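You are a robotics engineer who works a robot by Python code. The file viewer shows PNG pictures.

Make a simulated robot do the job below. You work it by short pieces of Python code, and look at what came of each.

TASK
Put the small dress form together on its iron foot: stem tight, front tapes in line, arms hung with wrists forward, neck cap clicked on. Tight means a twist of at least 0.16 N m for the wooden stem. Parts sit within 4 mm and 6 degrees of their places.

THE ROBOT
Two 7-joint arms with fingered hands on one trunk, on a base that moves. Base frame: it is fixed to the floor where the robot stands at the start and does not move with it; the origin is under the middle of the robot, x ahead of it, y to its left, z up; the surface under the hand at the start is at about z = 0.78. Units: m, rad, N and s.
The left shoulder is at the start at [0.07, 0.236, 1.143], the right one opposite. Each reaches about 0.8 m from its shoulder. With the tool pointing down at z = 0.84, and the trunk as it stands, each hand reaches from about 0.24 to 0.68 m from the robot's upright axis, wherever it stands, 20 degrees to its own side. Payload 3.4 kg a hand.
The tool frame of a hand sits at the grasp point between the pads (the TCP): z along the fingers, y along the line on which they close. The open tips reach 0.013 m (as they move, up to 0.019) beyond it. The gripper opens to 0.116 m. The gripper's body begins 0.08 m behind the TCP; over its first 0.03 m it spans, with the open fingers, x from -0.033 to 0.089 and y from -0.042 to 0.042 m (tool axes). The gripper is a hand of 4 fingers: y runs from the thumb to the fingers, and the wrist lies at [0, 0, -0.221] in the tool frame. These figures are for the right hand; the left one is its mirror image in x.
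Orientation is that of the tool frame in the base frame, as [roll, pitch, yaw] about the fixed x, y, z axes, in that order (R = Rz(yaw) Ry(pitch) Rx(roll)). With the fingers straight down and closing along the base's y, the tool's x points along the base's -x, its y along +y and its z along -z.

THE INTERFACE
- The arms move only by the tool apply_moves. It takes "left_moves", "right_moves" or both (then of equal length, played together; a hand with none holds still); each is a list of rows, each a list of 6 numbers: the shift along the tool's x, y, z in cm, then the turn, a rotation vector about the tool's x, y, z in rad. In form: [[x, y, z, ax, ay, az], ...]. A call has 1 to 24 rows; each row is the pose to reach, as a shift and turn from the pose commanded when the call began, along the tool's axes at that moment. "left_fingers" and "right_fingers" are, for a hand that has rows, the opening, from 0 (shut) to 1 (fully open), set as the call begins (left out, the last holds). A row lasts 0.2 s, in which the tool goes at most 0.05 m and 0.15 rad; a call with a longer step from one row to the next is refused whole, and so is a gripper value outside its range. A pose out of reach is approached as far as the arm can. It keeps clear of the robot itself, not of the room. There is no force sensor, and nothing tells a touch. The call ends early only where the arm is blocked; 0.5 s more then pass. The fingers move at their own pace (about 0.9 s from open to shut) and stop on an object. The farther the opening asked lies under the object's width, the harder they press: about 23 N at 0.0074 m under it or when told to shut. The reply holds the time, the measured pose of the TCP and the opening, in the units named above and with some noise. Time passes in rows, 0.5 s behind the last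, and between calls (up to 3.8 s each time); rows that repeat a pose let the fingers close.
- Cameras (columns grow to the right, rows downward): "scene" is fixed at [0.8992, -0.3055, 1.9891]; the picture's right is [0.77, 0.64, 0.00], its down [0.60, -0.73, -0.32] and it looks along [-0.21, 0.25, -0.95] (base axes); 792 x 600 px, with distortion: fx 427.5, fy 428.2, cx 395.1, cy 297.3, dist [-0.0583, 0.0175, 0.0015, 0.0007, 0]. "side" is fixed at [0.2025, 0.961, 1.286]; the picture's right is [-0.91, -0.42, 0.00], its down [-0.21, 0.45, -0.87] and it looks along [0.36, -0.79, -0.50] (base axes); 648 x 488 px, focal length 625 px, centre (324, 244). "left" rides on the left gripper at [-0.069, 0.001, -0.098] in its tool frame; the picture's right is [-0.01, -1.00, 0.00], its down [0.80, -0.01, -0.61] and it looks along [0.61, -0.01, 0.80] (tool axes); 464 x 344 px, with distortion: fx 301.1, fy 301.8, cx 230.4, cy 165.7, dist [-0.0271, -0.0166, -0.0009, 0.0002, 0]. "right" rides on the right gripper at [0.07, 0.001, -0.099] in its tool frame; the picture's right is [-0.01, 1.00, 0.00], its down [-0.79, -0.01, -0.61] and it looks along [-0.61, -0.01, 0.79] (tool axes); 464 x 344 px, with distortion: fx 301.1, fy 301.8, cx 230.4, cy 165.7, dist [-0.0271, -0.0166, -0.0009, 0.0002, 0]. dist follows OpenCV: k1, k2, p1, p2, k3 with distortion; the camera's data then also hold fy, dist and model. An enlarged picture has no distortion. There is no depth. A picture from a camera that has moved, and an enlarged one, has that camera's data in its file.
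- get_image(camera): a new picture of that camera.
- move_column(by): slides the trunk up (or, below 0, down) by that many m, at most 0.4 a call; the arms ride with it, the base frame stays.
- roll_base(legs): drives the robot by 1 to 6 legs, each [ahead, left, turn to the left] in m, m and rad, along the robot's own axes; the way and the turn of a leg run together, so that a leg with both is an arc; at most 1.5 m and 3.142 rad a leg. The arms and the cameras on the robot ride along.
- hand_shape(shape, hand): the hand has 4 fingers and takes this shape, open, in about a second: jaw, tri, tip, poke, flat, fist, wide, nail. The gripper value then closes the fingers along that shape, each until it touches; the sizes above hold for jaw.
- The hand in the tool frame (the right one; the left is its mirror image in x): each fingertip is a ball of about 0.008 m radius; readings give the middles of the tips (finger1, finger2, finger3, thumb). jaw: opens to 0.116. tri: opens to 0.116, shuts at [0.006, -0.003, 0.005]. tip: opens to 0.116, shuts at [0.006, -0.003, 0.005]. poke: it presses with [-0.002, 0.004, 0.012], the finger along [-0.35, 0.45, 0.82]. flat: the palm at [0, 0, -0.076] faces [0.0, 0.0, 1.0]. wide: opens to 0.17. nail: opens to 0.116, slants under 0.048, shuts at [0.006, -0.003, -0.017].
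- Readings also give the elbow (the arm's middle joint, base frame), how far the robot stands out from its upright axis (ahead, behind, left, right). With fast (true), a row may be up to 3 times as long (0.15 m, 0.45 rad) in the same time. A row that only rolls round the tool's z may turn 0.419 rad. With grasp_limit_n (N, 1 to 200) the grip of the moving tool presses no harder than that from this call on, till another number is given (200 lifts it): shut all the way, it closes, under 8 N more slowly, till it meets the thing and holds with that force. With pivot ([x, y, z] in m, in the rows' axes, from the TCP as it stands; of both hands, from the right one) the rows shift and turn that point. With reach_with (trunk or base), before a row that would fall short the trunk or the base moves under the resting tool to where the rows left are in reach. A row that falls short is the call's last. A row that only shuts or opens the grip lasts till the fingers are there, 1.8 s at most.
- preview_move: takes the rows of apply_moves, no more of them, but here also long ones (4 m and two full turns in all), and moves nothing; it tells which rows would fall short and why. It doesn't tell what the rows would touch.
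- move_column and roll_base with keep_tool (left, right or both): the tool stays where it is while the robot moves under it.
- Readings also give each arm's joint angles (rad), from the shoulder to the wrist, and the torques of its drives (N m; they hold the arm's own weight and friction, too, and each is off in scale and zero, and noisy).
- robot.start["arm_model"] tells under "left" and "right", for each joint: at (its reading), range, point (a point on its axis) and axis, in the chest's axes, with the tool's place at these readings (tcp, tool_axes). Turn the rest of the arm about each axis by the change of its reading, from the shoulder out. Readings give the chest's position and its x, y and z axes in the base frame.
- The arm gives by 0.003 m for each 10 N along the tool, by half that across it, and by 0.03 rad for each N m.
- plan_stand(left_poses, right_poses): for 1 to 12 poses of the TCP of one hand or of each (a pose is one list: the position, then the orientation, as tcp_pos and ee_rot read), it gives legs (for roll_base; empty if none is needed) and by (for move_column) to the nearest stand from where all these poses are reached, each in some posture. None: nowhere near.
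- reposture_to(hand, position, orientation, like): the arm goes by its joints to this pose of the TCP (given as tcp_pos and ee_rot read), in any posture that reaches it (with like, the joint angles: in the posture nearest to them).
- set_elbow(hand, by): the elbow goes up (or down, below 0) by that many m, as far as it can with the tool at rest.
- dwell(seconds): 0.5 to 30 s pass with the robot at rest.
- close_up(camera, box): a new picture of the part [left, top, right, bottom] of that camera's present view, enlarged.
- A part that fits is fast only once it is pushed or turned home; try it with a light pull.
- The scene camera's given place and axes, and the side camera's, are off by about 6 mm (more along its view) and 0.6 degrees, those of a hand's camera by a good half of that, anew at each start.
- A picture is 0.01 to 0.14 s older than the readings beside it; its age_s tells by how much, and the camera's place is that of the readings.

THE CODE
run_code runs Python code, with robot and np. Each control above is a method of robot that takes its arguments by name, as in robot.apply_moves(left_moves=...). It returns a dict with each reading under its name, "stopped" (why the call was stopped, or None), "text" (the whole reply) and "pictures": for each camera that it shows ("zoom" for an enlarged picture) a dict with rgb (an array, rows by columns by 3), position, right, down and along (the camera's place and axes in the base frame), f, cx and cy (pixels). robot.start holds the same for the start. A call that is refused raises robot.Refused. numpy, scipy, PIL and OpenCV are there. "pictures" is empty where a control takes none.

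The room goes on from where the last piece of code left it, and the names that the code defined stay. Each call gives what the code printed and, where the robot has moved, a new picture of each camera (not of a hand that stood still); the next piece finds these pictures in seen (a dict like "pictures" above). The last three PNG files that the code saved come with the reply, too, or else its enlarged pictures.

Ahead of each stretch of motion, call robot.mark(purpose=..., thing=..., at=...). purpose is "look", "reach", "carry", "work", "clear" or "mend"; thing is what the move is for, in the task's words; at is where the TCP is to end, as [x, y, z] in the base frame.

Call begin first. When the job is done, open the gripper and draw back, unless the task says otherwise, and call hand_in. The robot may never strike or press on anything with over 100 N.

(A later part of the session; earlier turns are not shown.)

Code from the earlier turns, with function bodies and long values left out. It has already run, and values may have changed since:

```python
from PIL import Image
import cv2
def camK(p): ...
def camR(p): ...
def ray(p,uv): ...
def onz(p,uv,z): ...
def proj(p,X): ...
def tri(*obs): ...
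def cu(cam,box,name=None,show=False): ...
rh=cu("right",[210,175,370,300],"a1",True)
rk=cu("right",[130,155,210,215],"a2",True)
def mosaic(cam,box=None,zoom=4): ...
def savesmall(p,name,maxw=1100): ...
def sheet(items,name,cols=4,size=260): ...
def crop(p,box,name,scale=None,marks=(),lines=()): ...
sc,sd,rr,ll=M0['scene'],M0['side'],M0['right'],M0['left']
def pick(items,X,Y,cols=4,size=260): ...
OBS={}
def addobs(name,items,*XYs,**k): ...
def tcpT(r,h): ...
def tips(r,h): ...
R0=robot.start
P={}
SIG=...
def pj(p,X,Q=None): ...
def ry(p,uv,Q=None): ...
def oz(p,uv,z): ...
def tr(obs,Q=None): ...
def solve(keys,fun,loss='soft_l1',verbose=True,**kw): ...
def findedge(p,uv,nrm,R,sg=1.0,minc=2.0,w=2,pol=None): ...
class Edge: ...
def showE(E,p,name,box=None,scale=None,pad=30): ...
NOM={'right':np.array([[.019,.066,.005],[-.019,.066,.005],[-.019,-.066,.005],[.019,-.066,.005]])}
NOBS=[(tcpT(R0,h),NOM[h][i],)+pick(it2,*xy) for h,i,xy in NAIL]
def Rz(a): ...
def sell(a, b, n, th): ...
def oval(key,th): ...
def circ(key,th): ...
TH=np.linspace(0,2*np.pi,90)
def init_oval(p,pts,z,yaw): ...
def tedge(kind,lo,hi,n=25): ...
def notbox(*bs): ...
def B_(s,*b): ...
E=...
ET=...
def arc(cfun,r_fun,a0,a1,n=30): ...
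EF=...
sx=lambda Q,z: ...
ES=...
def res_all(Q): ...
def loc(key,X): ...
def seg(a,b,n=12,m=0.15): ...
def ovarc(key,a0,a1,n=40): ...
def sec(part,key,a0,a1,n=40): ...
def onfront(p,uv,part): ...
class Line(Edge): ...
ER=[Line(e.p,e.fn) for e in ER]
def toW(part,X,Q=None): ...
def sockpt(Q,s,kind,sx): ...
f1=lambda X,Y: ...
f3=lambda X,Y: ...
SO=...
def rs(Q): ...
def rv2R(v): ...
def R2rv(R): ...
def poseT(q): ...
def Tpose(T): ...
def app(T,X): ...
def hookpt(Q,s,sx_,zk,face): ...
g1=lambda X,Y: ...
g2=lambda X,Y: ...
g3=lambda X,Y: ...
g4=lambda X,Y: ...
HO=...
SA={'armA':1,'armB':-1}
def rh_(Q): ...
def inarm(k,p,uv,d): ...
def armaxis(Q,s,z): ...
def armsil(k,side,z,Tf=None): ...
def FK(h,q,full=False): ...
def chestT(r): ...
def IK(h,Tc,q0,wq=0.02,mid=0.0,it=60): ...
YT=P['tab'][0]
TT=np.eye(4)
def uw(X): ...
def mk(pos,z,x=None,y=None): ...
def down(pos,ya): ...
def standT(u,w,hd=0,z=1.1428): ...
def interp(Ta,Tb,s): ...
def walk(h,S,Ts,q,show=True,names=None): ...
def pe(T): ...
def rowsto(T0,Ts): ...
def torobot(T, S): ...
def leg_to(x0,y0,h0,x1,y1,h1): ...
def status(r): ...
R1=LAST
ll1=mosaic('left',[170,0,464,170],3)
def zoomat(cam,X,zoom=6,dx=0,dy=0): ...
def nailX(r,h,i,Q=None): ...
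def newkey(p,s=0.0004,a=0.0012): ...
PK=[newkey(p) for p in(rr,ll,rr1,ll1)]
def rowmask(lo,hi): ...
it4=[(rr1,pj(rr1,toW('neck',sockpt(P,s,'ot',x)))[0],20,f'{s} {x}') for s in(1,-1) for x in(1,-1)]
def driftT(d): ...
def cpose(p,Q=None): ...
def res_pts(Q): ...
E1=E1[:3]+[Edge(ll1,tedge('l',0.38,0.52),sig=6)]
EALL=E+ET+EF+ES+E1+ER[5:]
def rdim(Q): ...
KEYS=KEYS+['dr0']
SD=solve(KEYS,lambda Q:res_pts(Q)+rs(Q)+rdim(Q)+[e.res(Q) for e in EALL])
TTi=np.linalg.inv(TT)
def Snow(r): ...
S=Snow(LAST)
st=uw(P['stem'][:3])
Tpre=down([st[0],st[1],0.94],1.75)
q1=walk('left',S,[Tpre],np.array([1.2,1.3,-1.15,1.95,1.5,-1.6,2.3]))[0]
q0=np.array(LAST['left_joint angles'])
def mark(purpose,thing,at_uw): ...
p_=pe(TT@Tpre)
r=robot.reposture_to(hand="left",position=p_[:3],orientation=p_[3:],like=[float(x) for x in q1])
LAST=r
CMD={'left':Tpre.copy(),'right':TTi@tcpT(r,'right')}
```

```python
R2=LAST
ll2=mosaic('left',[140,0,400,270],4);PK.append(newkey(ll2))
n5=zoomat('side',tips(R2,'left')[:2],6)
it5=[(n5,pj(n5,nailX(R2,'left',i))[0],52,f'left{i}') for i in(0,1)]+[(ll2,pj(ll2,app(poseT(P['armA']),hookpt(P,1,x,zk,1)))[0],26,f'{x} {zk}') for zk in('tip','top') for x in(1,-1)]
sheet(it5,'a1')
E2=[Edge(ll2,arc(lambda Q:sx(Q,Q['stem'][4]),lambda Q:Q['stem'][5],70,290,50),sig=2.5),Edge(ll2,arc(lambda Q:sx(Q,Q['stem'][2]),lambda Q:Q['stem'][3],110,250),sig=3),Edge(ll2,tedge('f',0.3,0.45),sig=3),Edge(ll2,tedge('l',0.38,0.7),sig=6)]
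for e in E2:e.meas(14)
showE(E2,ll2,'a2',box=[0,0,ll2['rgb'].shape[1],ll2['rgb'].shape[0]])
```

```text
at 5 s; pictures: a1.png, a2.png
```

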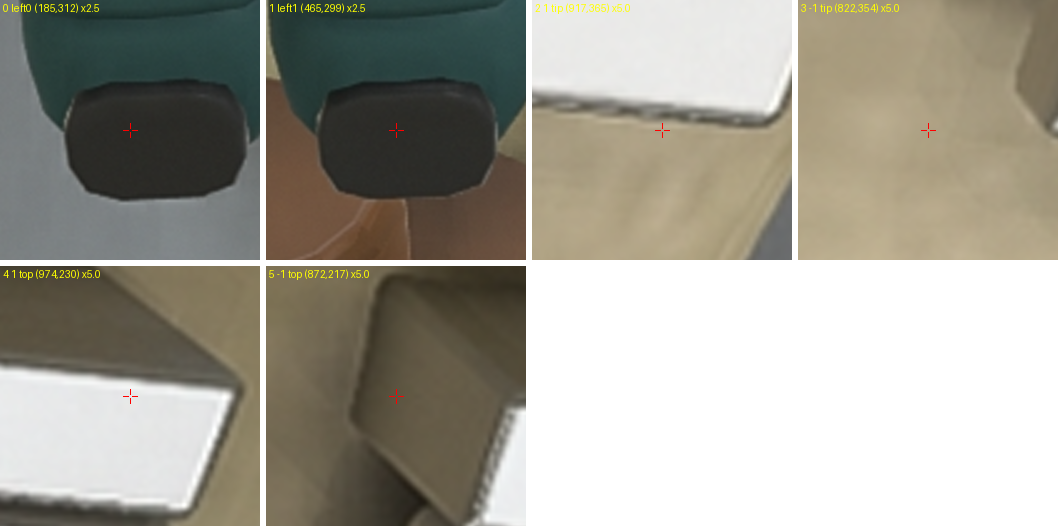

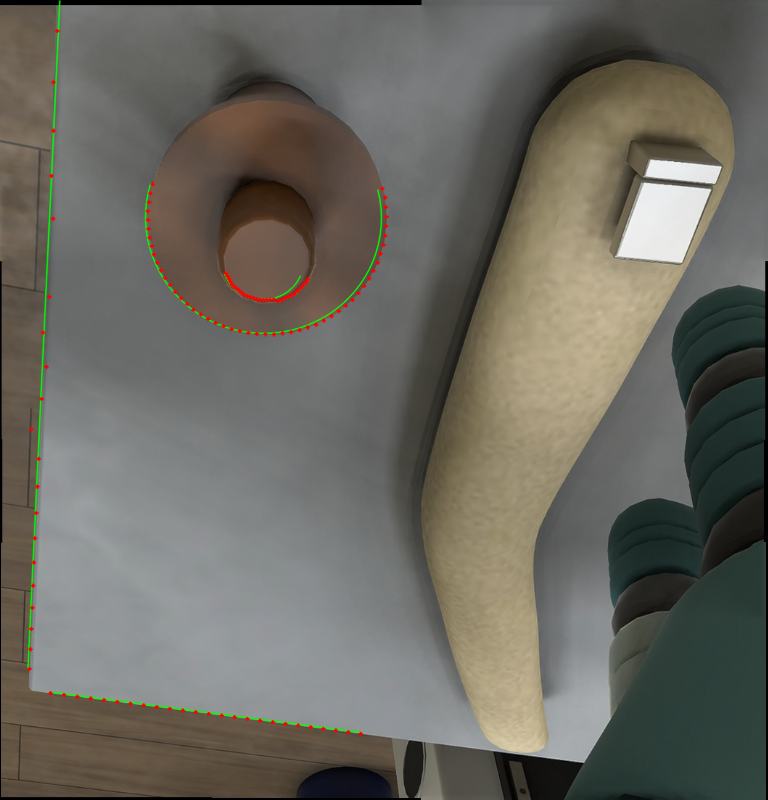

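```python
for i,xy in zip((0,1),[(156,141),(407,140)]): NOBS.append((tcpT(R2,'left'),NOM['left'][i])+pick(it5,*xy))
for (x,zk),xy in zip([(1,'tip'),(1,'top'),(-1,'top')],[(777,129),(243,388),(507,402)]):
    p,uv=pick(it5,*xy);HO['armA'].append((p,x,zk,1,uv))
P['armk']=np.array([1.,0.])
EALL=E+ET[:7]+EF+ES+E1[:3]+ER[5:]+E2[:3]
KEYS=['cam_scene','cam_side','cam_right','cam_left','nail','hipT','waiT','neck','foot','stem','tab','sock','cheR','dr0','armA','armB','hook']+PK
def res_glob(Q): return res_pts(Q)+rs(Q)+rdim(Q)+rh_(Q)+[e.res(Q) for e in EALL]
for R in(14,4):
    for e in E2:e.meas(R)
    SD=solve(KEYS,res_glob)
for k in SD: print(k,P[k],SD[k])
print(np.round(np.array(res_pts(P)[-len(NOBS):])*0.7,1).tolist())
print(np.round(np.array(rh_(P)),1).tolist())
print('stud',uw(tr(OBS['stud'])[0]),'stem',uw(P['stem'][:3]))
for k in SA: print(Rz(YT).T@rv2R(P[k][3:]))
```

```text
rms 0.31 n 1599
rms 0.31 n 1599
cam_scene [ 0.0003 -0.0055 -0.0009 -0.0013 -0.0024  0.0086] [0.0013 0.0013 0.002  0.0009 0.0009 0.0012]
cam_side [ 0.0017 -0.0011  0.0043 -0.0018 -0.0077 -0.0036] [0.0007 0.0015 0.0011 0.0003 0.0011 0.0009]
cam_right [ 0.0015  0.      0.0044  0.0023 -0.0061 -0.0026] [0.0008 0.0011 0.0014 0.0015 0.0018 0.0014]
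cam_left [-0.0009 -0.0025 -0.0084  0.0034  0.      0.0039] [0.0009 0.0012 0.0014 0.0016 0.0034 0.0017]
nail [0.0073 0.004 ] [0.0006 0.0017]
hipT [ 0.781   0.1394  0.878  -2.5692  0.0539  0.077   2.3021] [0.0006 0.0007 0.0017 0.0037 0.0001 0.0001 0.0165]
waiT [0.64   0.5672 0.8628 0.6623 0.057  0.079  2.2956] [0.0004 0.0004 0.0017 0.0028 0.0001 0.0001 0.0117]
neck [ 0.7061  0.352   0.9729 -2.7937  0.027   0.027   2.2974] [0.0004 0.0005 0.0017 0.0015 0.0001 0.0001 0.0338]
foot [0.4545 0.1982 0.7855 0.0842] [0.0005 0.0006 0.0017 0.0002]
stem [0.4748 0.5727 0.8619 0.0093 0.8418 0.0279 0.0179 0.8359 0.0107] [0.0003 0.0004 0.0017 0.0002 0.0017 0.     0.0002 0.0017 0.0001]
tab [ 0.3116  0.3658  0.8994 -0.8765  0.461   0.778 ] [0.0012 0.0006 0.001  0.0016 0.0009 0.0017]
sock [ 0.0021 -0.0741  0.1109  0.102   0.1079  0.0097  0.0133 -0.0956] [0.0001 0.0002 0.0002 0.0003 0.0003 0.0001 0.0001 0.0002]
cheR [ 0.0072 -0.1397  0.0652  0.0896] [0.0002 0.0004 0.0002 0.0004]
dr0 [-0.0005 -0.0004 -0.0015] [0.0006 0.0008 0.0013]
armA [ 0.5286  0.4919  0.832  -1.3614  0.9041 -0.899 ] [0.0004 0.0004 0.0017 0.0112 0.014  0.0126]
armB [ 0.6818 -0.0154  0.8322  1.1287  1.3213  1.3416] [0.0007 0.0008 0.0017 0.0146 0.0115 0.0174]
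hook [0.0089 0.0023 0.0196 0.0048] [0.0001 0.0001 0.0002 0.0002]
pic1 [ 0.0008  0.     -0.      0.0001 -0.0019  0.0002] [0.0007 0.0004 0.0003 0.001  0.0016 0.0011]
pic2 [-0.0001 -0.0002 -0.0001 -0.0007  0.0001  0.0005] [0.0004 0.0004 0.0004 0.0011 0.0012 0.0012]
pic3 [-0.0007  0.      0.0001  0.      0.0014 -0.0003] [0.0006 0.0004 0.0003 0.0011 0.0015 0.0011]
pic4 [-0.      0.0001  0.      0.0005  0.     -0.0001] [0.0004 0.0004 0.0004 0.001  0.0012 0.0012]
pic5 [ 0.0001  0.     -0.      0.0003 -0.0001 -0.0003] [0.0004 0.0004 0.0004 0.001  0.0012 0.0011]
[[-0.2, 0.5], [0.6, 0.7], [-0.4, -0.4], [0.1, 0.2], [-0.4, -0.2], [-1.2, -0.3], [0.9, -0.1], [0.3, -0.8], [-0.3, 0.1], [0.6, 0.2], [1.0, -0.3], [0.2, -0.4], [-0.6, 0.4], [0.3, 0.7], [0.0, 0.1], [-0.7, -0.1], [-1.2, -0.4], [-0.3, -0.3]]
[[-0.2, -0.7], [-0.2, 0.9], [-0.0, -0.7], [0.2, 0.6], [-0.1, 0.3], [-0.4, -0.2], [0.0, 0.2], [-0.0, -0.5], [0.4, 0.3], [-0.8, -0.2], [0.3, 0.3], [-0.3, 0.1], [-0.2, 0.2], [0.4, -0.0], [0.2, 0.1], [0.2, -0.8], [0.2, -0.2], [0.3, 0.2], [-0.3, 0.3], [0.1, -0.5], [0.8, 0.4], [0.2, 0.1], [-0.3, 0.5], [-0.4, -0.8], [0.4, 1.7], [-0.6, -0.5], [-0.4, -0.7], [0.1, -0.2]]
stud [0.4935 0.0477 0.8121] stem [0.6289 0.3974 0.8619]
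[[ 0.0933  0.0085  0.9956]
 [-0.9956  0.0108  0.0932]
 [-0.0099 -0.9999  0.0095]]
[[ 0.1478 -0.0084  0.989 ]
 [ 0.989  -0.0085 -0.1478]
 [ 0.0097  0.9999  0.007 ]]
at 5 s; pictures: none, as the robot has not moved
```

```python
from scipy.interpolate import PchipInterpolator
def dense(T0,Ws,blend=0.04):
    """dense path through way poses with rounded corners"""
    K=[T0]+list(Ws);L=[0]
    for A,B in zip(K[:-1],K[1:]): L.append(L[-1]+max(1e-5,np.linalg.norm(B[:3,3]-A[:3,3]),np.linalg.norm(R2rv(A[:3,:3].T@B[:3,:3]))/3))
    L=np.array(L)
    def lin(s):
        i=min(max(np.searchsorted(L,s,side='right')-1,0),len(K)-2);return interp(K[i],K[i+1],(s-L[i])/(L[i+1]-L[i]))
    out=[]
    for s in np.linspace(0,L[-1],300):
        T=lin(s)
        for i in range(1,len(K)-1):
            b=min(blend,0.5*(L[i]-L[i-1]),0.5*(L[i+1]-L[i]))
            if abs(s-L[i])<b:
                t=(s-L[i]+b)/(2*b);T=interp(interp(lin(L[i]-b),K[i],t),interp(K[i],lin(L[i]+b),t),t)
        out.append(T)
    d=[0]
    for A,B in zip(out[:-1],out[1:]): d.append(d[-1]+max(1e-9,np.linalg.norm(B[:3,3]-A[:3,3]),np.linalg.norm(R2rv(A[:3,:3].T@B[:3,:3]))/3))
    return out,np.array(d)
def profile(n):
    v=np.minimum(1,np.minimum((np.arange(n)+0.8)/2.2,(n-np.arange(n)-0.4)/2.8));return np.cumsum(v)/v.sum()
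def nrows(d,vmax):
    for n in range(1,80):
        if np.diff(np.r_[0,profile(n)]).max()*d[-1]<=vmax: return n
def sample(out,d,n):
    R=[]
    for s in profile(n)*d[-1]:
        i=min(np.searchsorted(d,s,side='right')-1,len(out)-2);R.append(interp(out[i],out[i+1],min(1,(s-d[i])/(d[i+1]-d[i]))))
    return R
def plan(left=None,right=None,vmax=0.045,n=None,blend=0.04):
    D={h:dense(CMD[h],W,blend) for h,W in(('left',left),('right',right)) if W is not None}
    n=max([n or 1]+[nrows(d,vmax) for o,d in D.values()])
    return {h:sample(o,d,n) for h,(o,d) in D.items()}
LOG=[]
def run(PL,lf=None,rf=None,quiet=False,**kw):
    global LAST
    n=len(next(iter(PL.values())));parts=int(np.ceil(n/24));cuts=np.linspace(0,n,parts+1).astype(int)
    for a,b_ in zip(cuts[:-1],cuts[1:]):
        args={h+'_moves':rowsto(CMD[h],Ts[a:b_]) for h,Ts in PL.items()}
        if lf is not None: args['left_fingers']=float(lf)
        if rf is not None: args['right_fingers']=float(rf)
        r=robot.apply_moves(**args,**kw);LAST=r;LOG.append({k:v for k,v in r.items() if k!='pictures'})
        for h,Ts in PL.items(): CMD[h]=Ts[b_-1].copy()
        extra=[l for l in r['text'].split('\n') if not l.startswith(('t:','left_','right_','trunk travel','robot x','stands out','chest '))]
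        if extra: print('NOTE',extra)
        if r['stopped'] or any('short' in l for l in extra): print('STOPPED',r['stopped']);break
    if not quiet:
        status(r)
        for h in PL:
            Tm=TTi@tcpT(r,h);print(h,'meas-cmd mm',np.round(1000*(Tm[:3,3]-CMD[h][:3,3]),1),'rot',np.round(R2rv(Tm[:3,:3]@CMD[h][:3,:3].T),4))
    return r
def prev(PL):
    r=robot.preview_move(**{h+'_moves':rowsto(CMD[h],Ts[::int(np.ceil(len(Ts)/24))][:-1]+[Ts[-1]]) for h,Ts in PL.items()});print(r['text'])
def sh(T,d):
    T=T.copy();T[:3,3]+=d;return T
st=uw(P['stem'][:3]);fo=uw(tr(OBS['stud'])[0])
Tg=down([st[0],st[1],0.840],1.75)
Tst=mk([fo[0],fo[1]-0.066,0.7875+0.0172],[0,1,-1],x=[-1,0,0])
PL=plan(left=[Tg],right=[sh(Tst,[0,-0.005,0.05]),sh(Tst,[0,0,0.012])]);print(len(PL['left']));prev(PL)
mark("reach","wooden stem",Tg[:3,3])
r=run(PL,lf=0.72,rf=0.0)
```

```text
10
every row is in reach
left fingertips at the last pose, as now bent (base frame): [[0.46, 0.64, 0.835], [0.427, 0.622, 0.835], [0.489, 0.506, 0.835], [0.523, 0.524, 0.835]]
right fingertips at the last pose, as now bent (base frame): [[0.44, 0.176, 0.86], [0.476, 0.188, 0.86], [0.505, 0.099, 0.767], [0.469, 0.088, 0.767]]
NOTE ["left joints allow a turn about the tool's z of: [5.236, -0.524]", "right joints allow a turn about the tool's z of: [3.665, -2.269]"]
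left uwz [0.6299 0.3967 0.8404] z [-0.001  0.004 -1.   ] y [-0.175  0.985  0.004] w 0.084 q [1.082, 1.271, -1.269, 1.916, 1.381, -1.464, 2.381] tq [8.03, 4.08, 6.28, 0.93, -0.03, -0.04, -0.05]
right uwz [ 0.4924 -0.0195  0.8155] z [ 0.     0.702 -0.712] y [0.002 0.712 0.702] w 0.0418 q [0.44, 1.241, -1.075, 2.353, 1.426, -0.735, -0.75] tq [5.98, 2.13, 4.24, 6.59, 1.11, 1.59, 0.06]
t 8.9 stopped None chest [0.204 0.061 1.144] hd 0.0001
left meas-cmd mm [ 1.  -0.7  0.4] rot [ 0.0035  0.0006 -0.0036]
right meas-cmd mm [-1.1 -1.2 -1.2] rot [-0.0068  0.001  -0.0013]
at 9 s; pictures: scene, right, left, side
```

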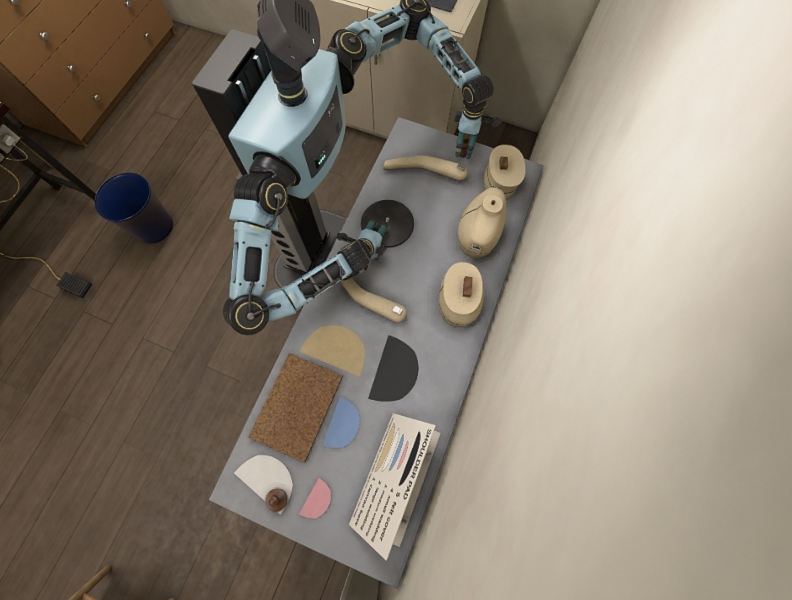

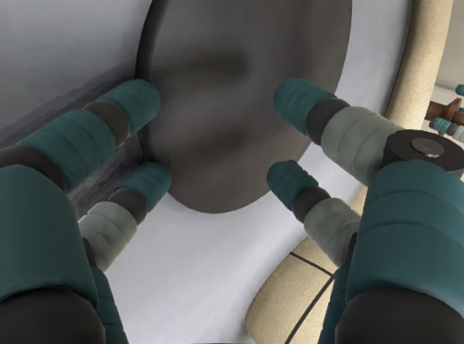

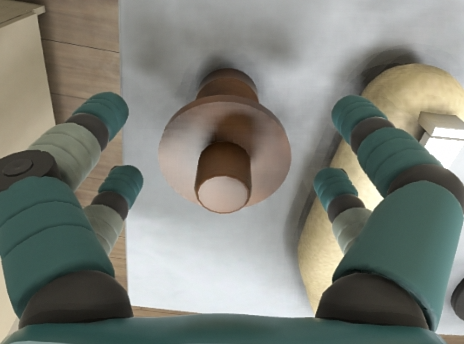

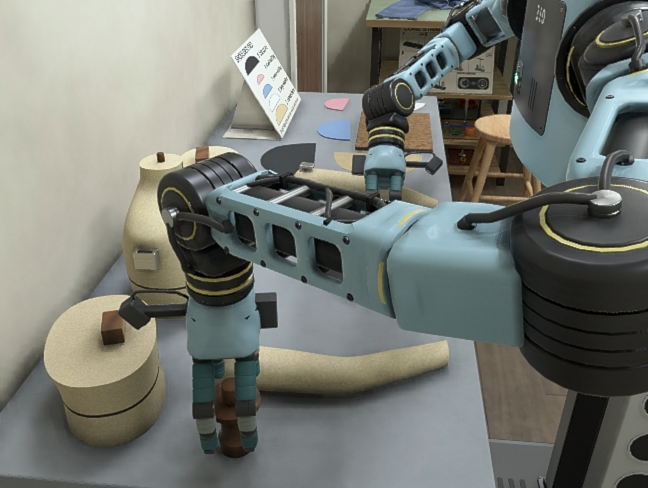

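```python
R3=LAST
print(R3['text'])
print(np.round(uw(tips(R3,'right')),4))
zs=zoomat('scene',[app(TT,fo)],6)
EFz=[Edge(zs,circ('foot',TH))]
crop(zs,[0,0,792,600],'a1',lines=[pj(zs,EFz[0].fn(P,zs))],marks=[pj(zs,tr(OBS['stud'])[0])])
rz=mosaic('right',[40,0,400,240],3)
crop(rz,[0,0,rz['rgb'].shape[1],rz['rgb'].shape[0]],'a2',lines=[pj(rz,EFz[0].fn(P,rz))],marks=[pj(rz,tips(R3,'right'))])
```

```text
t: 8.9
left_tcp_pos: [0.476, 0.5723, 0.8404]
left_ee_rot: [3.138, 0.0, -2.651]
left_width: 0.084
left_shape: jaw
left_fingertips: [[-0.0191, 0.0493, 0.0058], [0.0189, 0.0486, 0.0043], [0.0186, -0.0489, 0.0052], [-0.0188, -0.0502, 0.0056]]
left_joint angles: [1.082, 1.271, -1.269, 1.916, 1.381, -1.464, 2.381]
left_joint torques: [8.03, 4.08, 6.28, 0.93, -0.03, -0.04, -0.05]
left_elbow: [0.1776, 0.6392, 1.1008]
right_tcp_pos: [0.4742, 0.134, 0.8155]
right_ee_rot: [2.363, -0.001, -2.828]
right_width: 0.0418
right_shape: jaw
right_fingertips: [[0.0185, 0.0248, 0.0048], [-0.0192, 0.0255, 0.0047], [-0.019, -0.0316, 0.0048], [0.0197, -0.0312, 0.0048]]
right_joint angles: [0.44, 1.241, -1.075, 2.353, 1.426, -0.735, -0.75]
right_joint torques: [5.98, 2.13, 4.24, 6.59, 1.11, 1.59, 0.06]
right_elbow: [0.4472, -0.2977, 1.0489]
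left joints allow a turn about the tool's z of: [5.236, -0.524]
right joints allow a turn about the tool's z of: [3.665, -2.269]
trunk travel left (down, up): [-0.65, 0.29]
robot x, y, heading: [0.1735, 0.1168, 0.315]
stands out: [0.525, 0.263, 0.556, 0.556]
chest position: [0.1751, 0.1209, 1.1437]
chest axes: [[0.95, 0.3122, -0.002], [-0.3122, 0.95, 0.0009], [0.0022, -0.0003, 1.0]]
[[ 0.4739  0.0016  0.8295]
 [ 0.5116  0.0019  0.83  ]
 [ 0.5113 -0.0386  0.7899]
 [ 0.4726 -0.0383  0.7902]]
at 9 s; pictures: a1.png, a2.png
```

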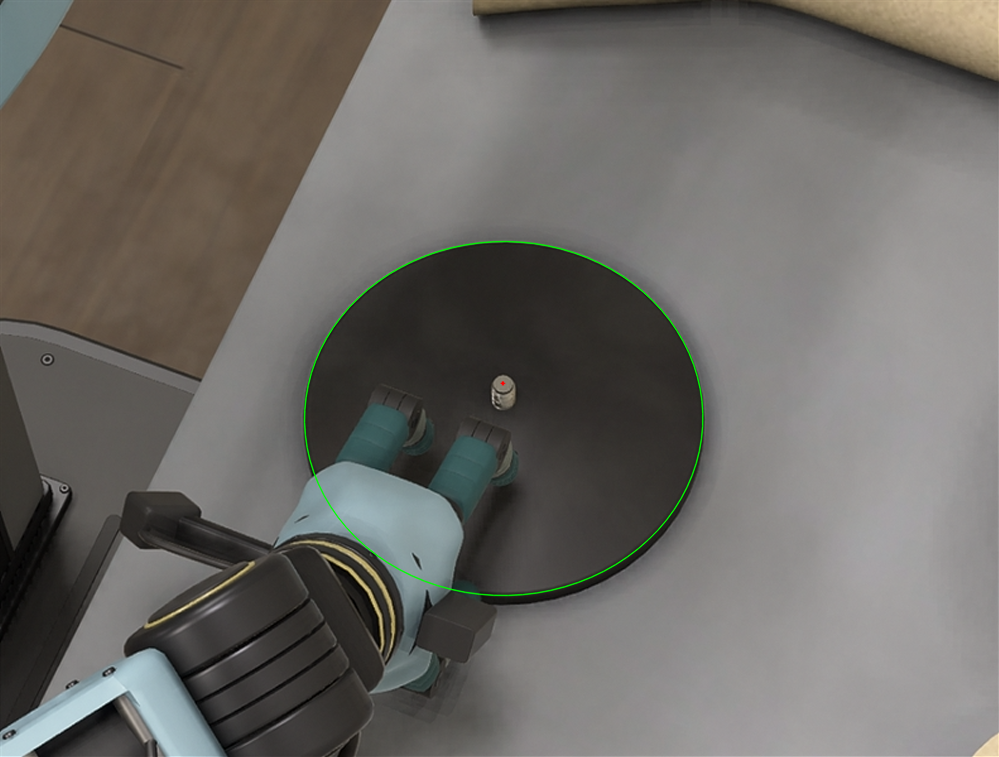

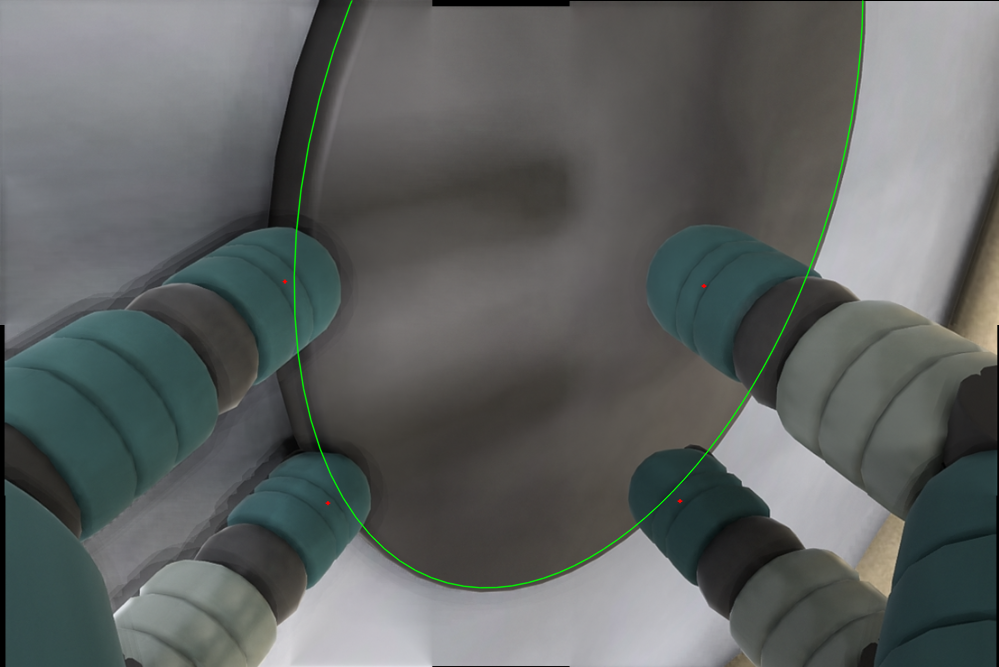

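```python
ll3=mosaic('left',[140,50,310,225],3);PK.append(newkey(ll3))
E3=[Edge(ll3,arc(lambda Q:sx(Q,Q['stem'][4]),lambda Q:Q['stem'][5],70,140,20),sig=3),Edge(ll3,arc(lambda Q:sx(Q,Q['stem'][4]),lambda Q:Q['stem'][5],220,290,20),sig=3),
    Edge(ll3,arc(lambda Q:sx(Q,Q['stem'][2]),lambda Q:Q['stem'][3],120,240),sig=4),Edge(ll3,arc(lambda Q:sx(Q,Q['stem'][7]),lambda Q:Q['stem'][5],-65,65),sig=3),Edge(ll3,arc(lambda Q:sx(Q,Q['tab'][5]),lambda Q:Q['stem'][6],-50,50),sig=4)]
for e in E3:e.meas(8)
showE(E3,ll3,'a1',pad=60)
print(np.linalg.inv(tcpT(R3,'left'))@np.r_[P['stem'][:2],0.8388,1])
def wrench(r,h,q=None):
    S=Snow(r);T,pts,axs=FK(h,r[h+'_joint angles'],True);J=np.r_[np.cross(axs,T[:3,3]-pts).T,axs.T];return J
for rr_ in(R0,R1,R2,R3): print(rr_['right_joint torques'],rr_['left_joint torques'])
print(np.round(wrench(R3,'right').T,3))
```

```text
[0.0009 0.0008 0.0016 1.    ]
[13.38, -0.18, 4.73, 2.31, 0.05, 0.02, 0.01] [4.84, 8.22, 5.21, -0.99, -0.03, -0.03, -0.05]
[13.38, -0.83, 4.61, 2.21, 0.03, 0.1, -0.04] [4.7, 7.72, 5.04, -1.28, -0.11, -0.01, -0.08]
[13.3, -0.04, 4.69, 2.37, 0.07, 0.01, 0.01] [7.72, 2.83, 6.36, 0.44, 0.0, -0.02, 0.0]
[5.98, 2.13, 4.24, 6.59, 1.11, 1.59, 0.06] [8.03, 4.08, 6.28, 0.93, -0.03, -0.04, -0.05]
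[[ 0.326 -0.     0.22   0.    -1.    -0.002]
 [ 0.066 -0.388 -0.141 -0.904  0.001 -0.428]
 [ 0.354 -0.02   0.229  0.139 -0.946 -0.294]
 [-0.282  0.263  0.269  0.602 -0.155  0.783]
 [-0.109  0.072  0.071  0.46   0.869 -0.181]
 [ 0.151  0.115  0.114  0.733 -0.487 -0.476]
 [ 0.     0.     0.     0.005  0.702 -0.712]]
at 9 s; pictures: a1.png
```

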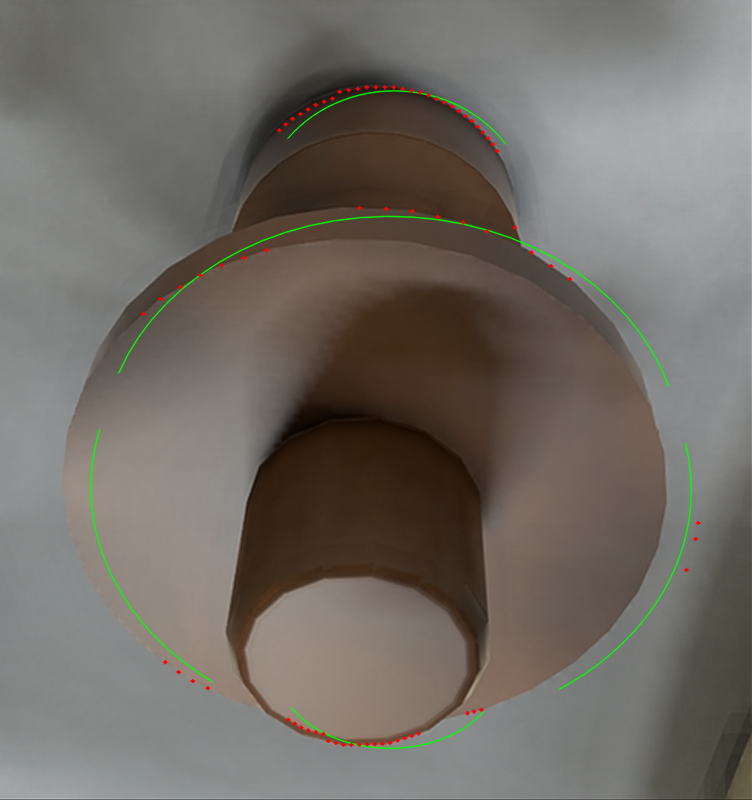

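```python
EALL=EALL+E3
for R in(24,10,4):
    for e in E3:e.meas(R)
    SD=solve(['cam_left',ll3['key'],ll2['key']],lambda Q:rh_(Q)+[e.res(Q) for e in E3+E2[:3]+E1[2:3]+ET[6:7]])
SD=solve(KEYS+[ll3['key']],res_glob);KEYS.append(ll3['key'])
for k in ['cam_scene','cam_side','cam_left','cam_right','nail','stem','tab',ll2['key'],ll3['key']]: print(k,P[k],SD[k])
print(np.linalg.inv(tcpT(R3,'left'))@np.r_[P['stem'][:2],P['stem'][4]-0.003,1])
showE(E3,ll3,'a1',pad=60)
lz=mosaic('left',[40,60,420,240],3)
crop(lz,[0,0,lz['rgb'].shape[1],lz['rgb'].shape[0]],'a2',marks=[pj(lz,app(tcpT(R3,'left'),[[x,y,.005] for x in(-.019,.019) for y in(-.0497,.0497)]))])
```

```text
rms 0.72 n 349
rms 0.5 n 351
rms 0.4 n 348
rms 0.32 n 1732
cam_scene [ 0.0004 -0.0056 -0.0007 -0.0013 -0.0023  0.0086] [0.0013 0.0013 0.002  0.0009 0.0009 0.0012]
cam_side [ 0.0017 -0.0011  0.0043 -0.0017 -0.0077 -0.0036] [0.0007 0.0015 0.001  0.0003 0.0011 0.0009]
cam_left [ 0.0005 -0.0021 -0.008   0.0027  0.0023  0.0049] [0.0009 0.0011 0.0014 0.0013 0.0028 0.0016]
cam_right [ 0.0015  0.      0.0044  0.0023 -0.0062 -0.0026] [0.0008 0.0011 0.0014 0.0015 0.0018 0.0014]
nail [0.0072 0.004 ] [0.0006 0.0016]
stem [0.4748 0.5727 0.862  0.0094 0.8418 0.0279 0.0179 0.8359 0.0107] [0.0003 0.0004 0.0017 0.0002 0.0017 0.     0.0001 0.0017 0.0001]
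tab [ 0.3117  0.3659  0.8994 -0.8763  0.461   0.778 ] [0.0012 0.0006 0.001  0.0015 0.0009 0.0017]
pic5 [-0.0007 -0.0001 -0.0004  0.0002  0.0006 -0.0002] [0.0006 0.0003 0.0004 0.001  0.0013 0.0011]
pic6 [ 0.0012  0.0002  0.0004  0.0003 -0.0007 -0.    ] [0.0007 0.0003 0.0004 0.0011 0.0013 0.0012]
[0.0008 0.0009 0.0016 1.    ]
at 9 s; pictures: a1.png, a2.png
```

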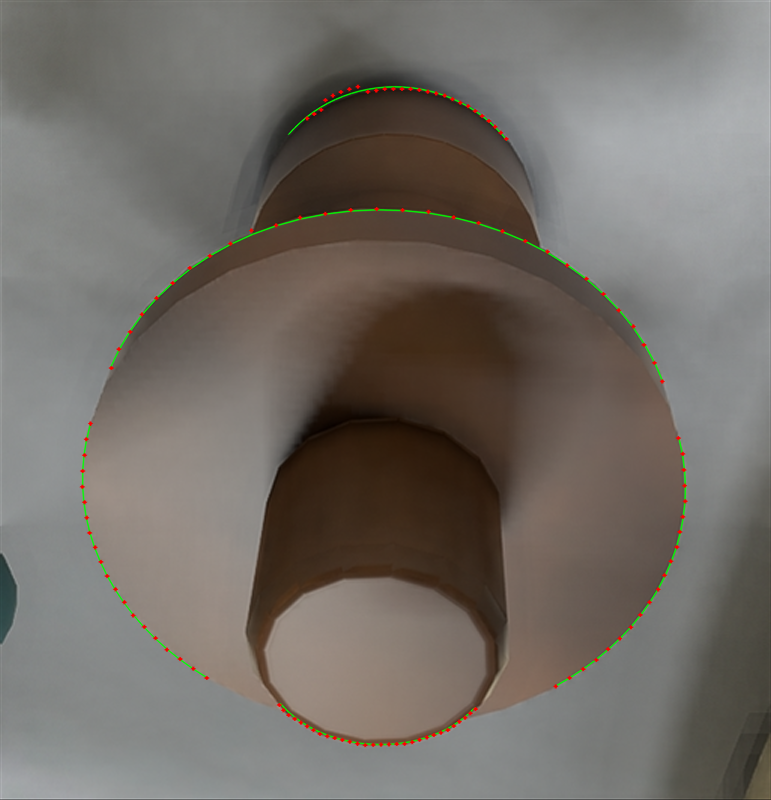

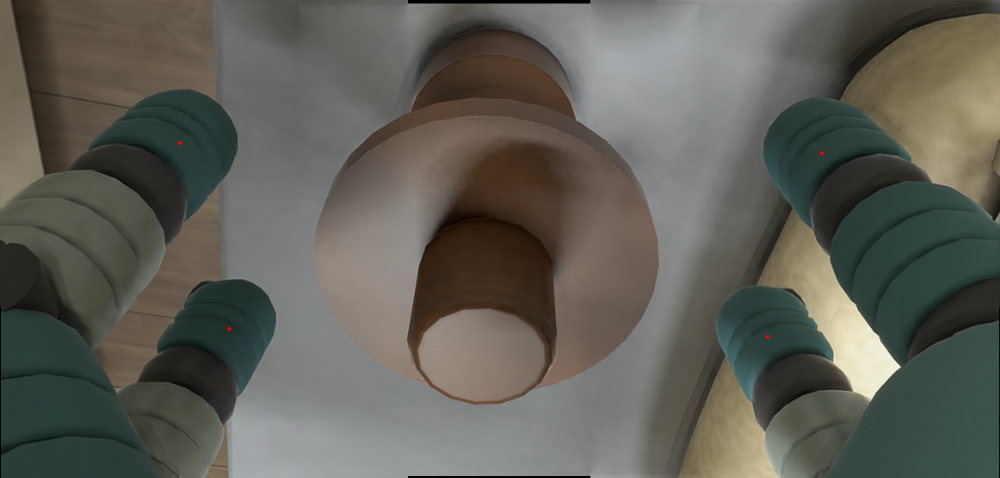

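```python
Tg2=sh(Tg,Tg[:3,1]*0.0015)
PL={'left':[Tg2]*4,'right':[sh(Tst,[0,-0.002,0.017]),sh(Tst,[0,-0.002,0.021]),sh(Tst,[0,-0.002,0.022]),sh(Tst,[0,-0.002,0.022])]}
r=run(PL,lf=0.0,rf=0.0,grasp_limit_n=10)
print(r['left_fingertips'],r['right_fingertips'])
```

```text
NOTE ["left joints allow a turn about the tool's z of: [5.236, -0.524]", "right joints allow a turn about the tool's z of: [3.665, -2.269]"]
left uwz [0.629  0.399  0.8404] z [-0.004  0.003 -1.   ] y [-0.179  0.984  0.004] w 0.0306 q [1.082, 1.276, -1.267, 1.915, 1.382, -1.464, 2.375] tq [8.27, 3.63, 6.37, 0.99, -0.03, -0.05, -0.04]
right uwz [ 0.4932 -0.0188  0.8281] z [ 0.002  0.706 -0.708] y [0.    0.708 0.706] w 0.0064 q [0.45, 1.264, -1.058, 2.377, 1.457, -0.74, -0.747] tq [5.21, 4.71, 3.9, 4.12, 0.37, 0.47, 0.02]
t 11.4 stopped None chest [0.203 0.063 1.143] hd 0.0001
left meas-cmd mm [0.4 0.1 0.4] rot [0.003  0.0036 0.0004]
right meas-cmd mm [-0.3  1.5  1.4] rot [-0.0018 -0.001  -0.0014]
[[-0.0189, 0.0204, 0.0027], [0.0184, 0.0217, 0.0027], [0.0189, -0.0204, 0.0031], [-0.0195, -0.0177, 0.0031]] [[0.0188, 0.0047, 0.0042], [-0.0193, 0.0041, 0.0042], [-0.0186, -0.0156, 0.0048], [0.0183, -0.0147, 0.0052]]
at 11 s; pictures: scene, right, left, side
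```

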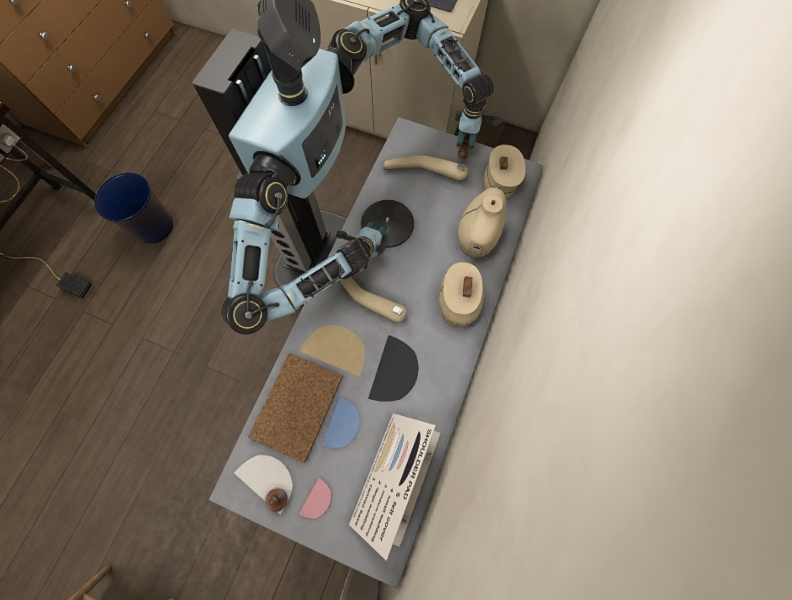

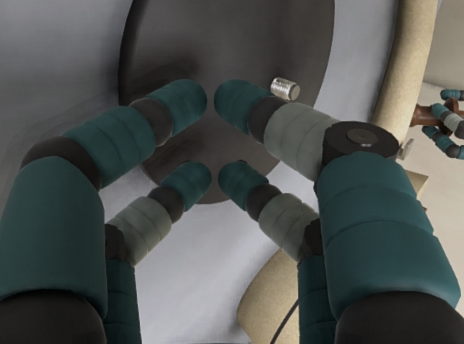

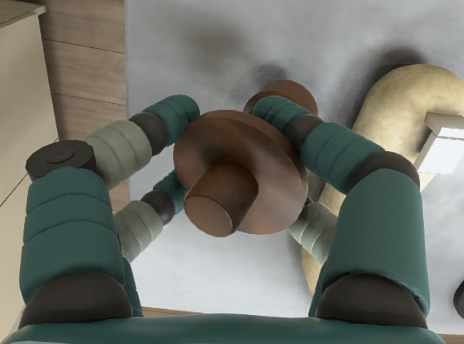

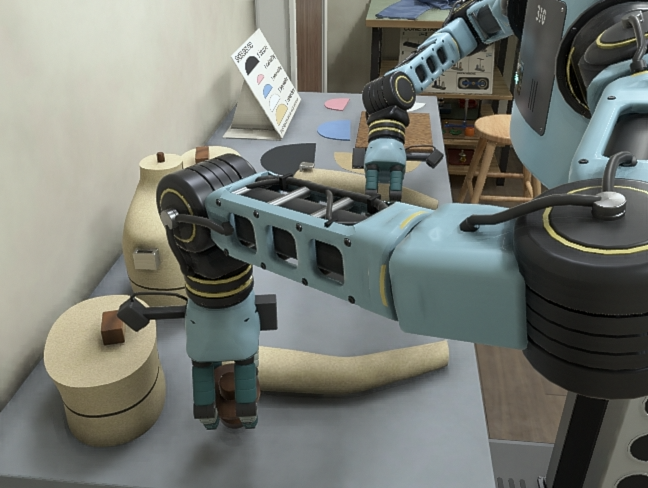

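```python
R4=LAST
ll4=mosaic('left',[110,50,370,270],3);newkey(ll4,0.0007)
sd4=cu('side',[165,345,300,447]);sd4['cam']='side'
rr4=cu('right',[386,72,464,160]);rr4['cam']='right';newkey(rr4,0.0007)
sc4=cu('scene',[400,95,532,195]);sc4['cam']='scene'
Image.fromarray(ll4['rgb']).save('a1.png');Image.fromarray(sd4['rgb']).save('a2.png')
im=Image.new('RGB',(1260,600));im.paste(Image.fromarray(sc4['rgb']),(0,0));im.paste(Image.fromarray(rr4['rgb']),(795,0));im.save('a3.png')
```

```text
at 11 s; pictures: a1.png, a2.png, a3.png
```

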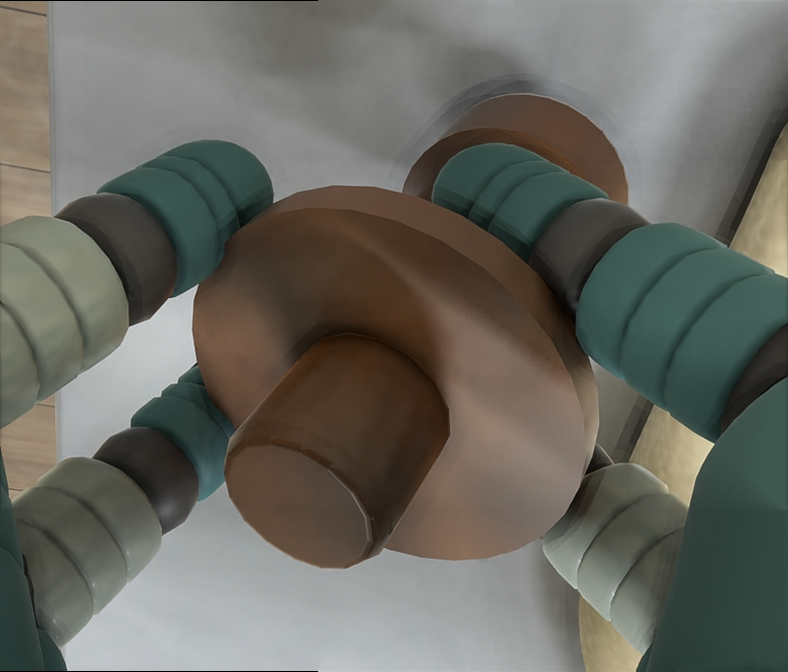

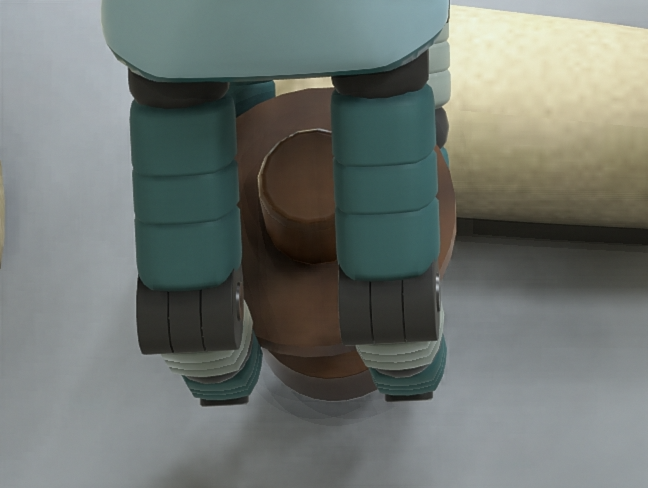

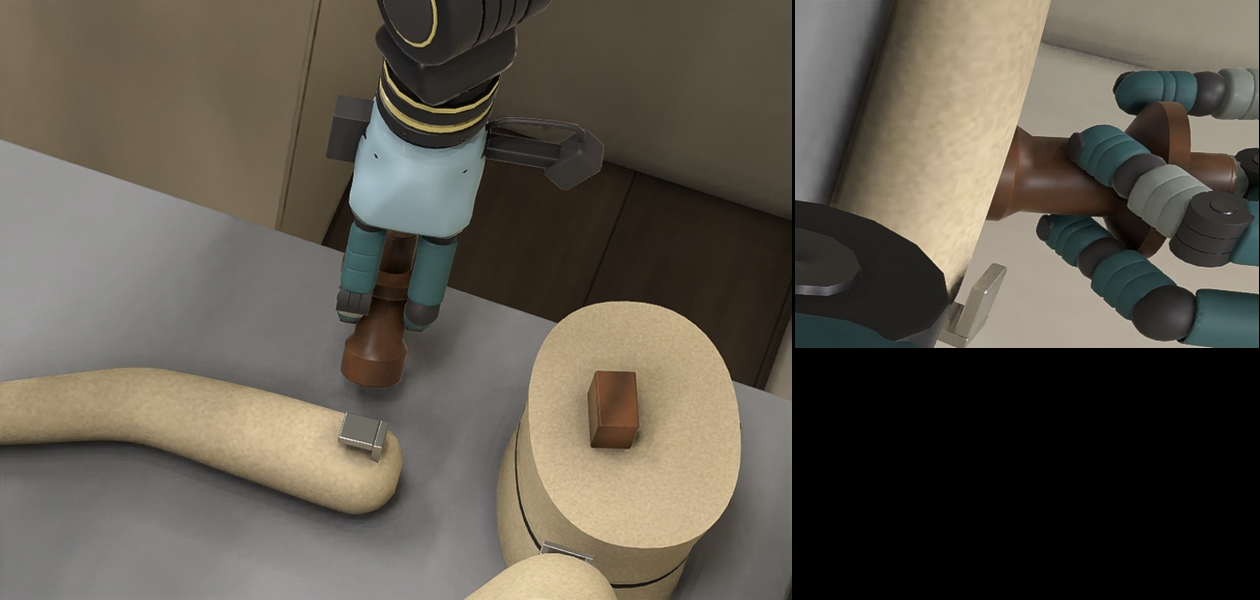

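```python
# stem frame: origin centre of the bottom face; pose = x,y,z, tilt x, tilt y
HF=0.064;HU=0.058;HT=0.084
def stemT(q):
    T=np.eye(4);T[:3,:3]=rv2R([q[3],q[4],0]);T[:3,3]=q[:3];return T
def arcT(Tf,z,r,a0,a1,n=30):
    th=np.linspace(np.radians(a0),np.radians(a1),n)
    def f(Q,p):
        T=Tf(Q);o=(np.array(p['position'])-T[:3,3])@T[:3,:3];a=np.arctan2(o[1],o[0])+th
        return app(T,np.stack([r*np.cos(a),r*np.sin(a),z+0*a],1))
    return f
def cylsil(Tf,z0,z1,r,side,n=12):
    zs_=np.linspace(z0,z1,n)
    def f(Q,p):
        T=Tf(Q);o=(cpose(p,Q)[1]-T[:3,3])@T[:3,:3];a=np.arctan2(o[1],o[0])+side*np.arccos(r/np.hypot(o[0],o[1]))
        return app(T,np.stack([r*np.cos(a)+0*zs_,r*np.sin(a)+0*zs_,zs_],1))
    return f
def circfit(key,obs):
    """obs: (pic,uv,z,r): clicked points on circles of the stem"""
    def f(Q):
        T=stemT(Q[key]);r_=[]
        for p,uv,z,r in obs:
            o,v=ry(p,uv,Q);o=(o-T[:3,3])@T[:3,:3];v=v@T[:3,:3];X=o+v*(z-o[2])/v[2];r_.append((np.hypot(X[0],X[1])-r)/0.0003)
        return [np.array(r_)]
    return f
P['st4']=np.r_[P['stem'][:2],0.79,0,0];P['st4'][:3]-=tcpT(R4,'left')[:3,1]*0.025;P['st4'][3:5]=(-tcpT(R4,'left')[:3,0]*-0.4)[:2]
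ob=[(ll4,uv,HF,0.028) for uv in[(193,325),(300,210),(420,244),(540,352),(584,450),(470,560),(220,405)]]+[(ll4,uv,HT,0.009) for uv in[(228,475),(290,447),(370,525),(330,567)]]+[(ll4,uv,0,0.018) for uv in[(525,94),(595,125),(465,115)]]+[(sd4,uv,HF,0.028) for uv in[(310,89),(455,215),(300,345)]]+[(sc4,uv,0,0.018) for uv in[(372,387),(345,372),(400,378)]]
best=None
for sg_ in(1,-1):
    P['st4']=np.r_[P['stem'][:2],0.79,0,0];P['st4'][:3]-=tcpT(R4,'left')[:3,1]*0.025;P['st4'][3:5]=(tcpT(R4,'left')[:3,0]*0.4*sg_)[:2]
    solve(['st4'],circfit('st4',ob));c_=np.sum(circfit('st4',ob)(P)[0]**2)
    if best is None or c_<best[0]: best=(c_,P['st4'].copy())
P['st4']=best[1];print(best)
Tf=lambda Q:stemT(Q['st4'])
E4=[Edge(ll4,arcT(Tf,HF,0.028,-110,110,50)),Edge(ll4,arcT(Tf,HT,0.0093,120,240)),Edge(ll4,arcT(Tf,0,0.018,-50,50)),Edge(sc4,arcT(Tf,0,0.018,-70,70)),Edge(sd4,arcT(Tf,HF,0.028,160,200,10)),Edge(sd4,arcT(Tf,0,0.018,-40,40,15))]
for R in(6,3):
    for e in E4:e.meas(R)
    SD=solve(['st4',ll4['key']],lambda Q:[e.res(Q) for e in E4])
print(P['st4'],SD['st4'],P[ll4['key']])
Th=np.linalg.inv(tcpT(R4,'left'))@stemT(P['st4']);print('in tool: bottom',Th[:3,3],'axis',Th[:3,2],'flange mid',app(Th,[0,0,.061]));print('uw',uw(P['st4'][:3]))
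showE(E4,ll4,'a1',pad=60)
crop(rr4,[0,0,464,348],'a2',2,lines=[pj(rr4,arcT(Tf,z,r,0,360)(P,rr4)) for z,r in((HF,.028),(HU,.028),(HT,.009),(0,.018))],marks=[pj(rr4,tips(R4,'left')),pj(rr4,app(poseT(P['armA']),[hookpt(P,1,x,zk,1) for x in(1,-1) for zk in('tip','top')]))])
```

```text
rms 3.36 n 20
rms 3.36 n 20
(np.float64(225.1967921551639), array([ 0.4887,  0.5486,  0.7963, -0.3907, -0.2308]))
rms 0.87 n 167
rms 0.51 n 167
[ 0.4888  0.5485  0.7966 -0.3897 -0.2252] [0.0002 0.0002 0.0001 0.0019 0.0016] [ 0.0007  0.     -0.0006 -0.     -0.0008 -0.0004]
in tool: bottom [-0.0005 -0.0296  0.0437] axis [ 0.0155  0.4381 -0.8988] flange mid [ 0.0004 -0.0029 -0.0111]
uw [0.6347 0.3701 0.7966]
at 11 s; pictures: a1.png, a2.png
```

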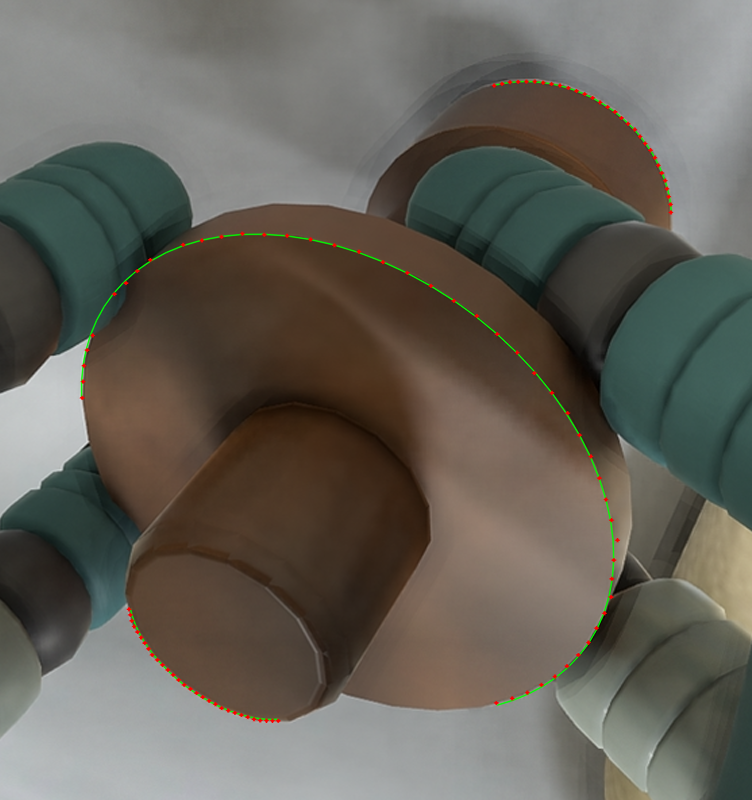

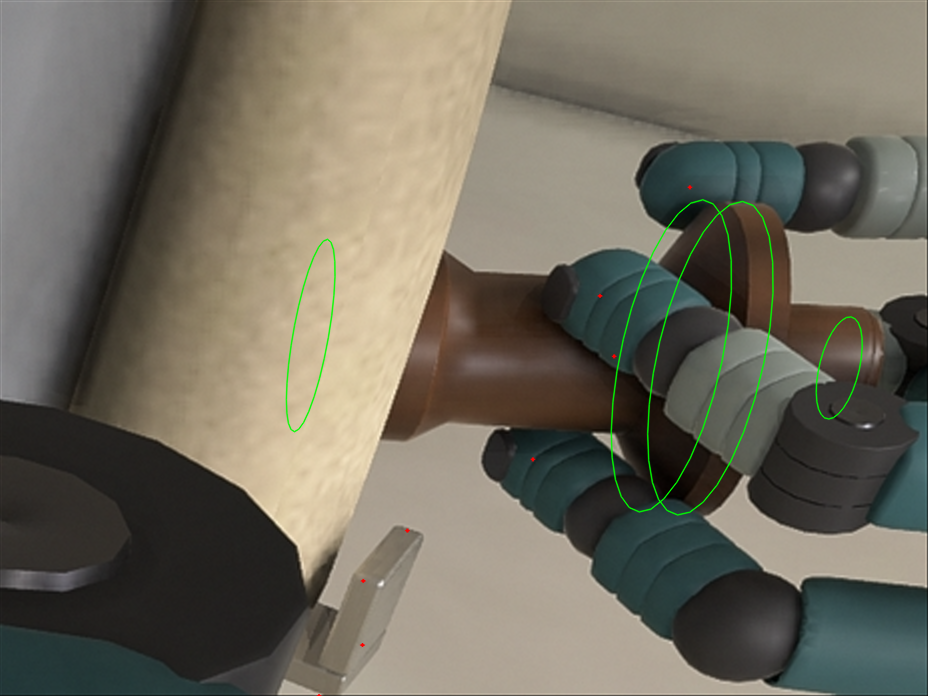

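```python
rr4b=mosaic('right',[100,0,350,215],3);rr4b['key']=rr4['key'];newkey(rz,0.0007)
for k in PK: SIG[k]=[.0006]*3+[.0015]*3
it6=[(rr4b,pj(rr4b,tr(OBS['stud'])[0])[0],52,'stud')]+[(rr4,pj(rr4,app(poseT(P['armA']),hookpt(P,1,x,zk,1)))[0],26,f'{x} {zk}') for zk in('tip','top') for x in(1,-1)]
sheet(it6,'a1')
fc=lambda Q:Q['foot'][:3]
E5=[Edge(rz,arc(fc,lambda Q:Q['foot'][3],100,200,40),sig=3),Edge(rr4b,arc(fc,lambda Q:Q['foot'][3],100,260,60),sig=3),
    Edge(rr4,arcT(Tf,HF,0.028,0,360,60),sig=1.5),Edge(rr4,arcT(Tf,HT,0.0093,0,360,30),sig=1.5)]
for e in E5:e.meas(10)
showE(E5,rz,'a2',box=[0,0,rz['rgb'].shape[1],rz['rgb'].shape[0]]);showE(E5,rr4b,'a3',box=[0,0,rr4b['rgb'].shape[1],rr4b['rgb'].shape[0]])
```

```text
at 11 s; pictures: a1.png, a2.png, a3.png
```

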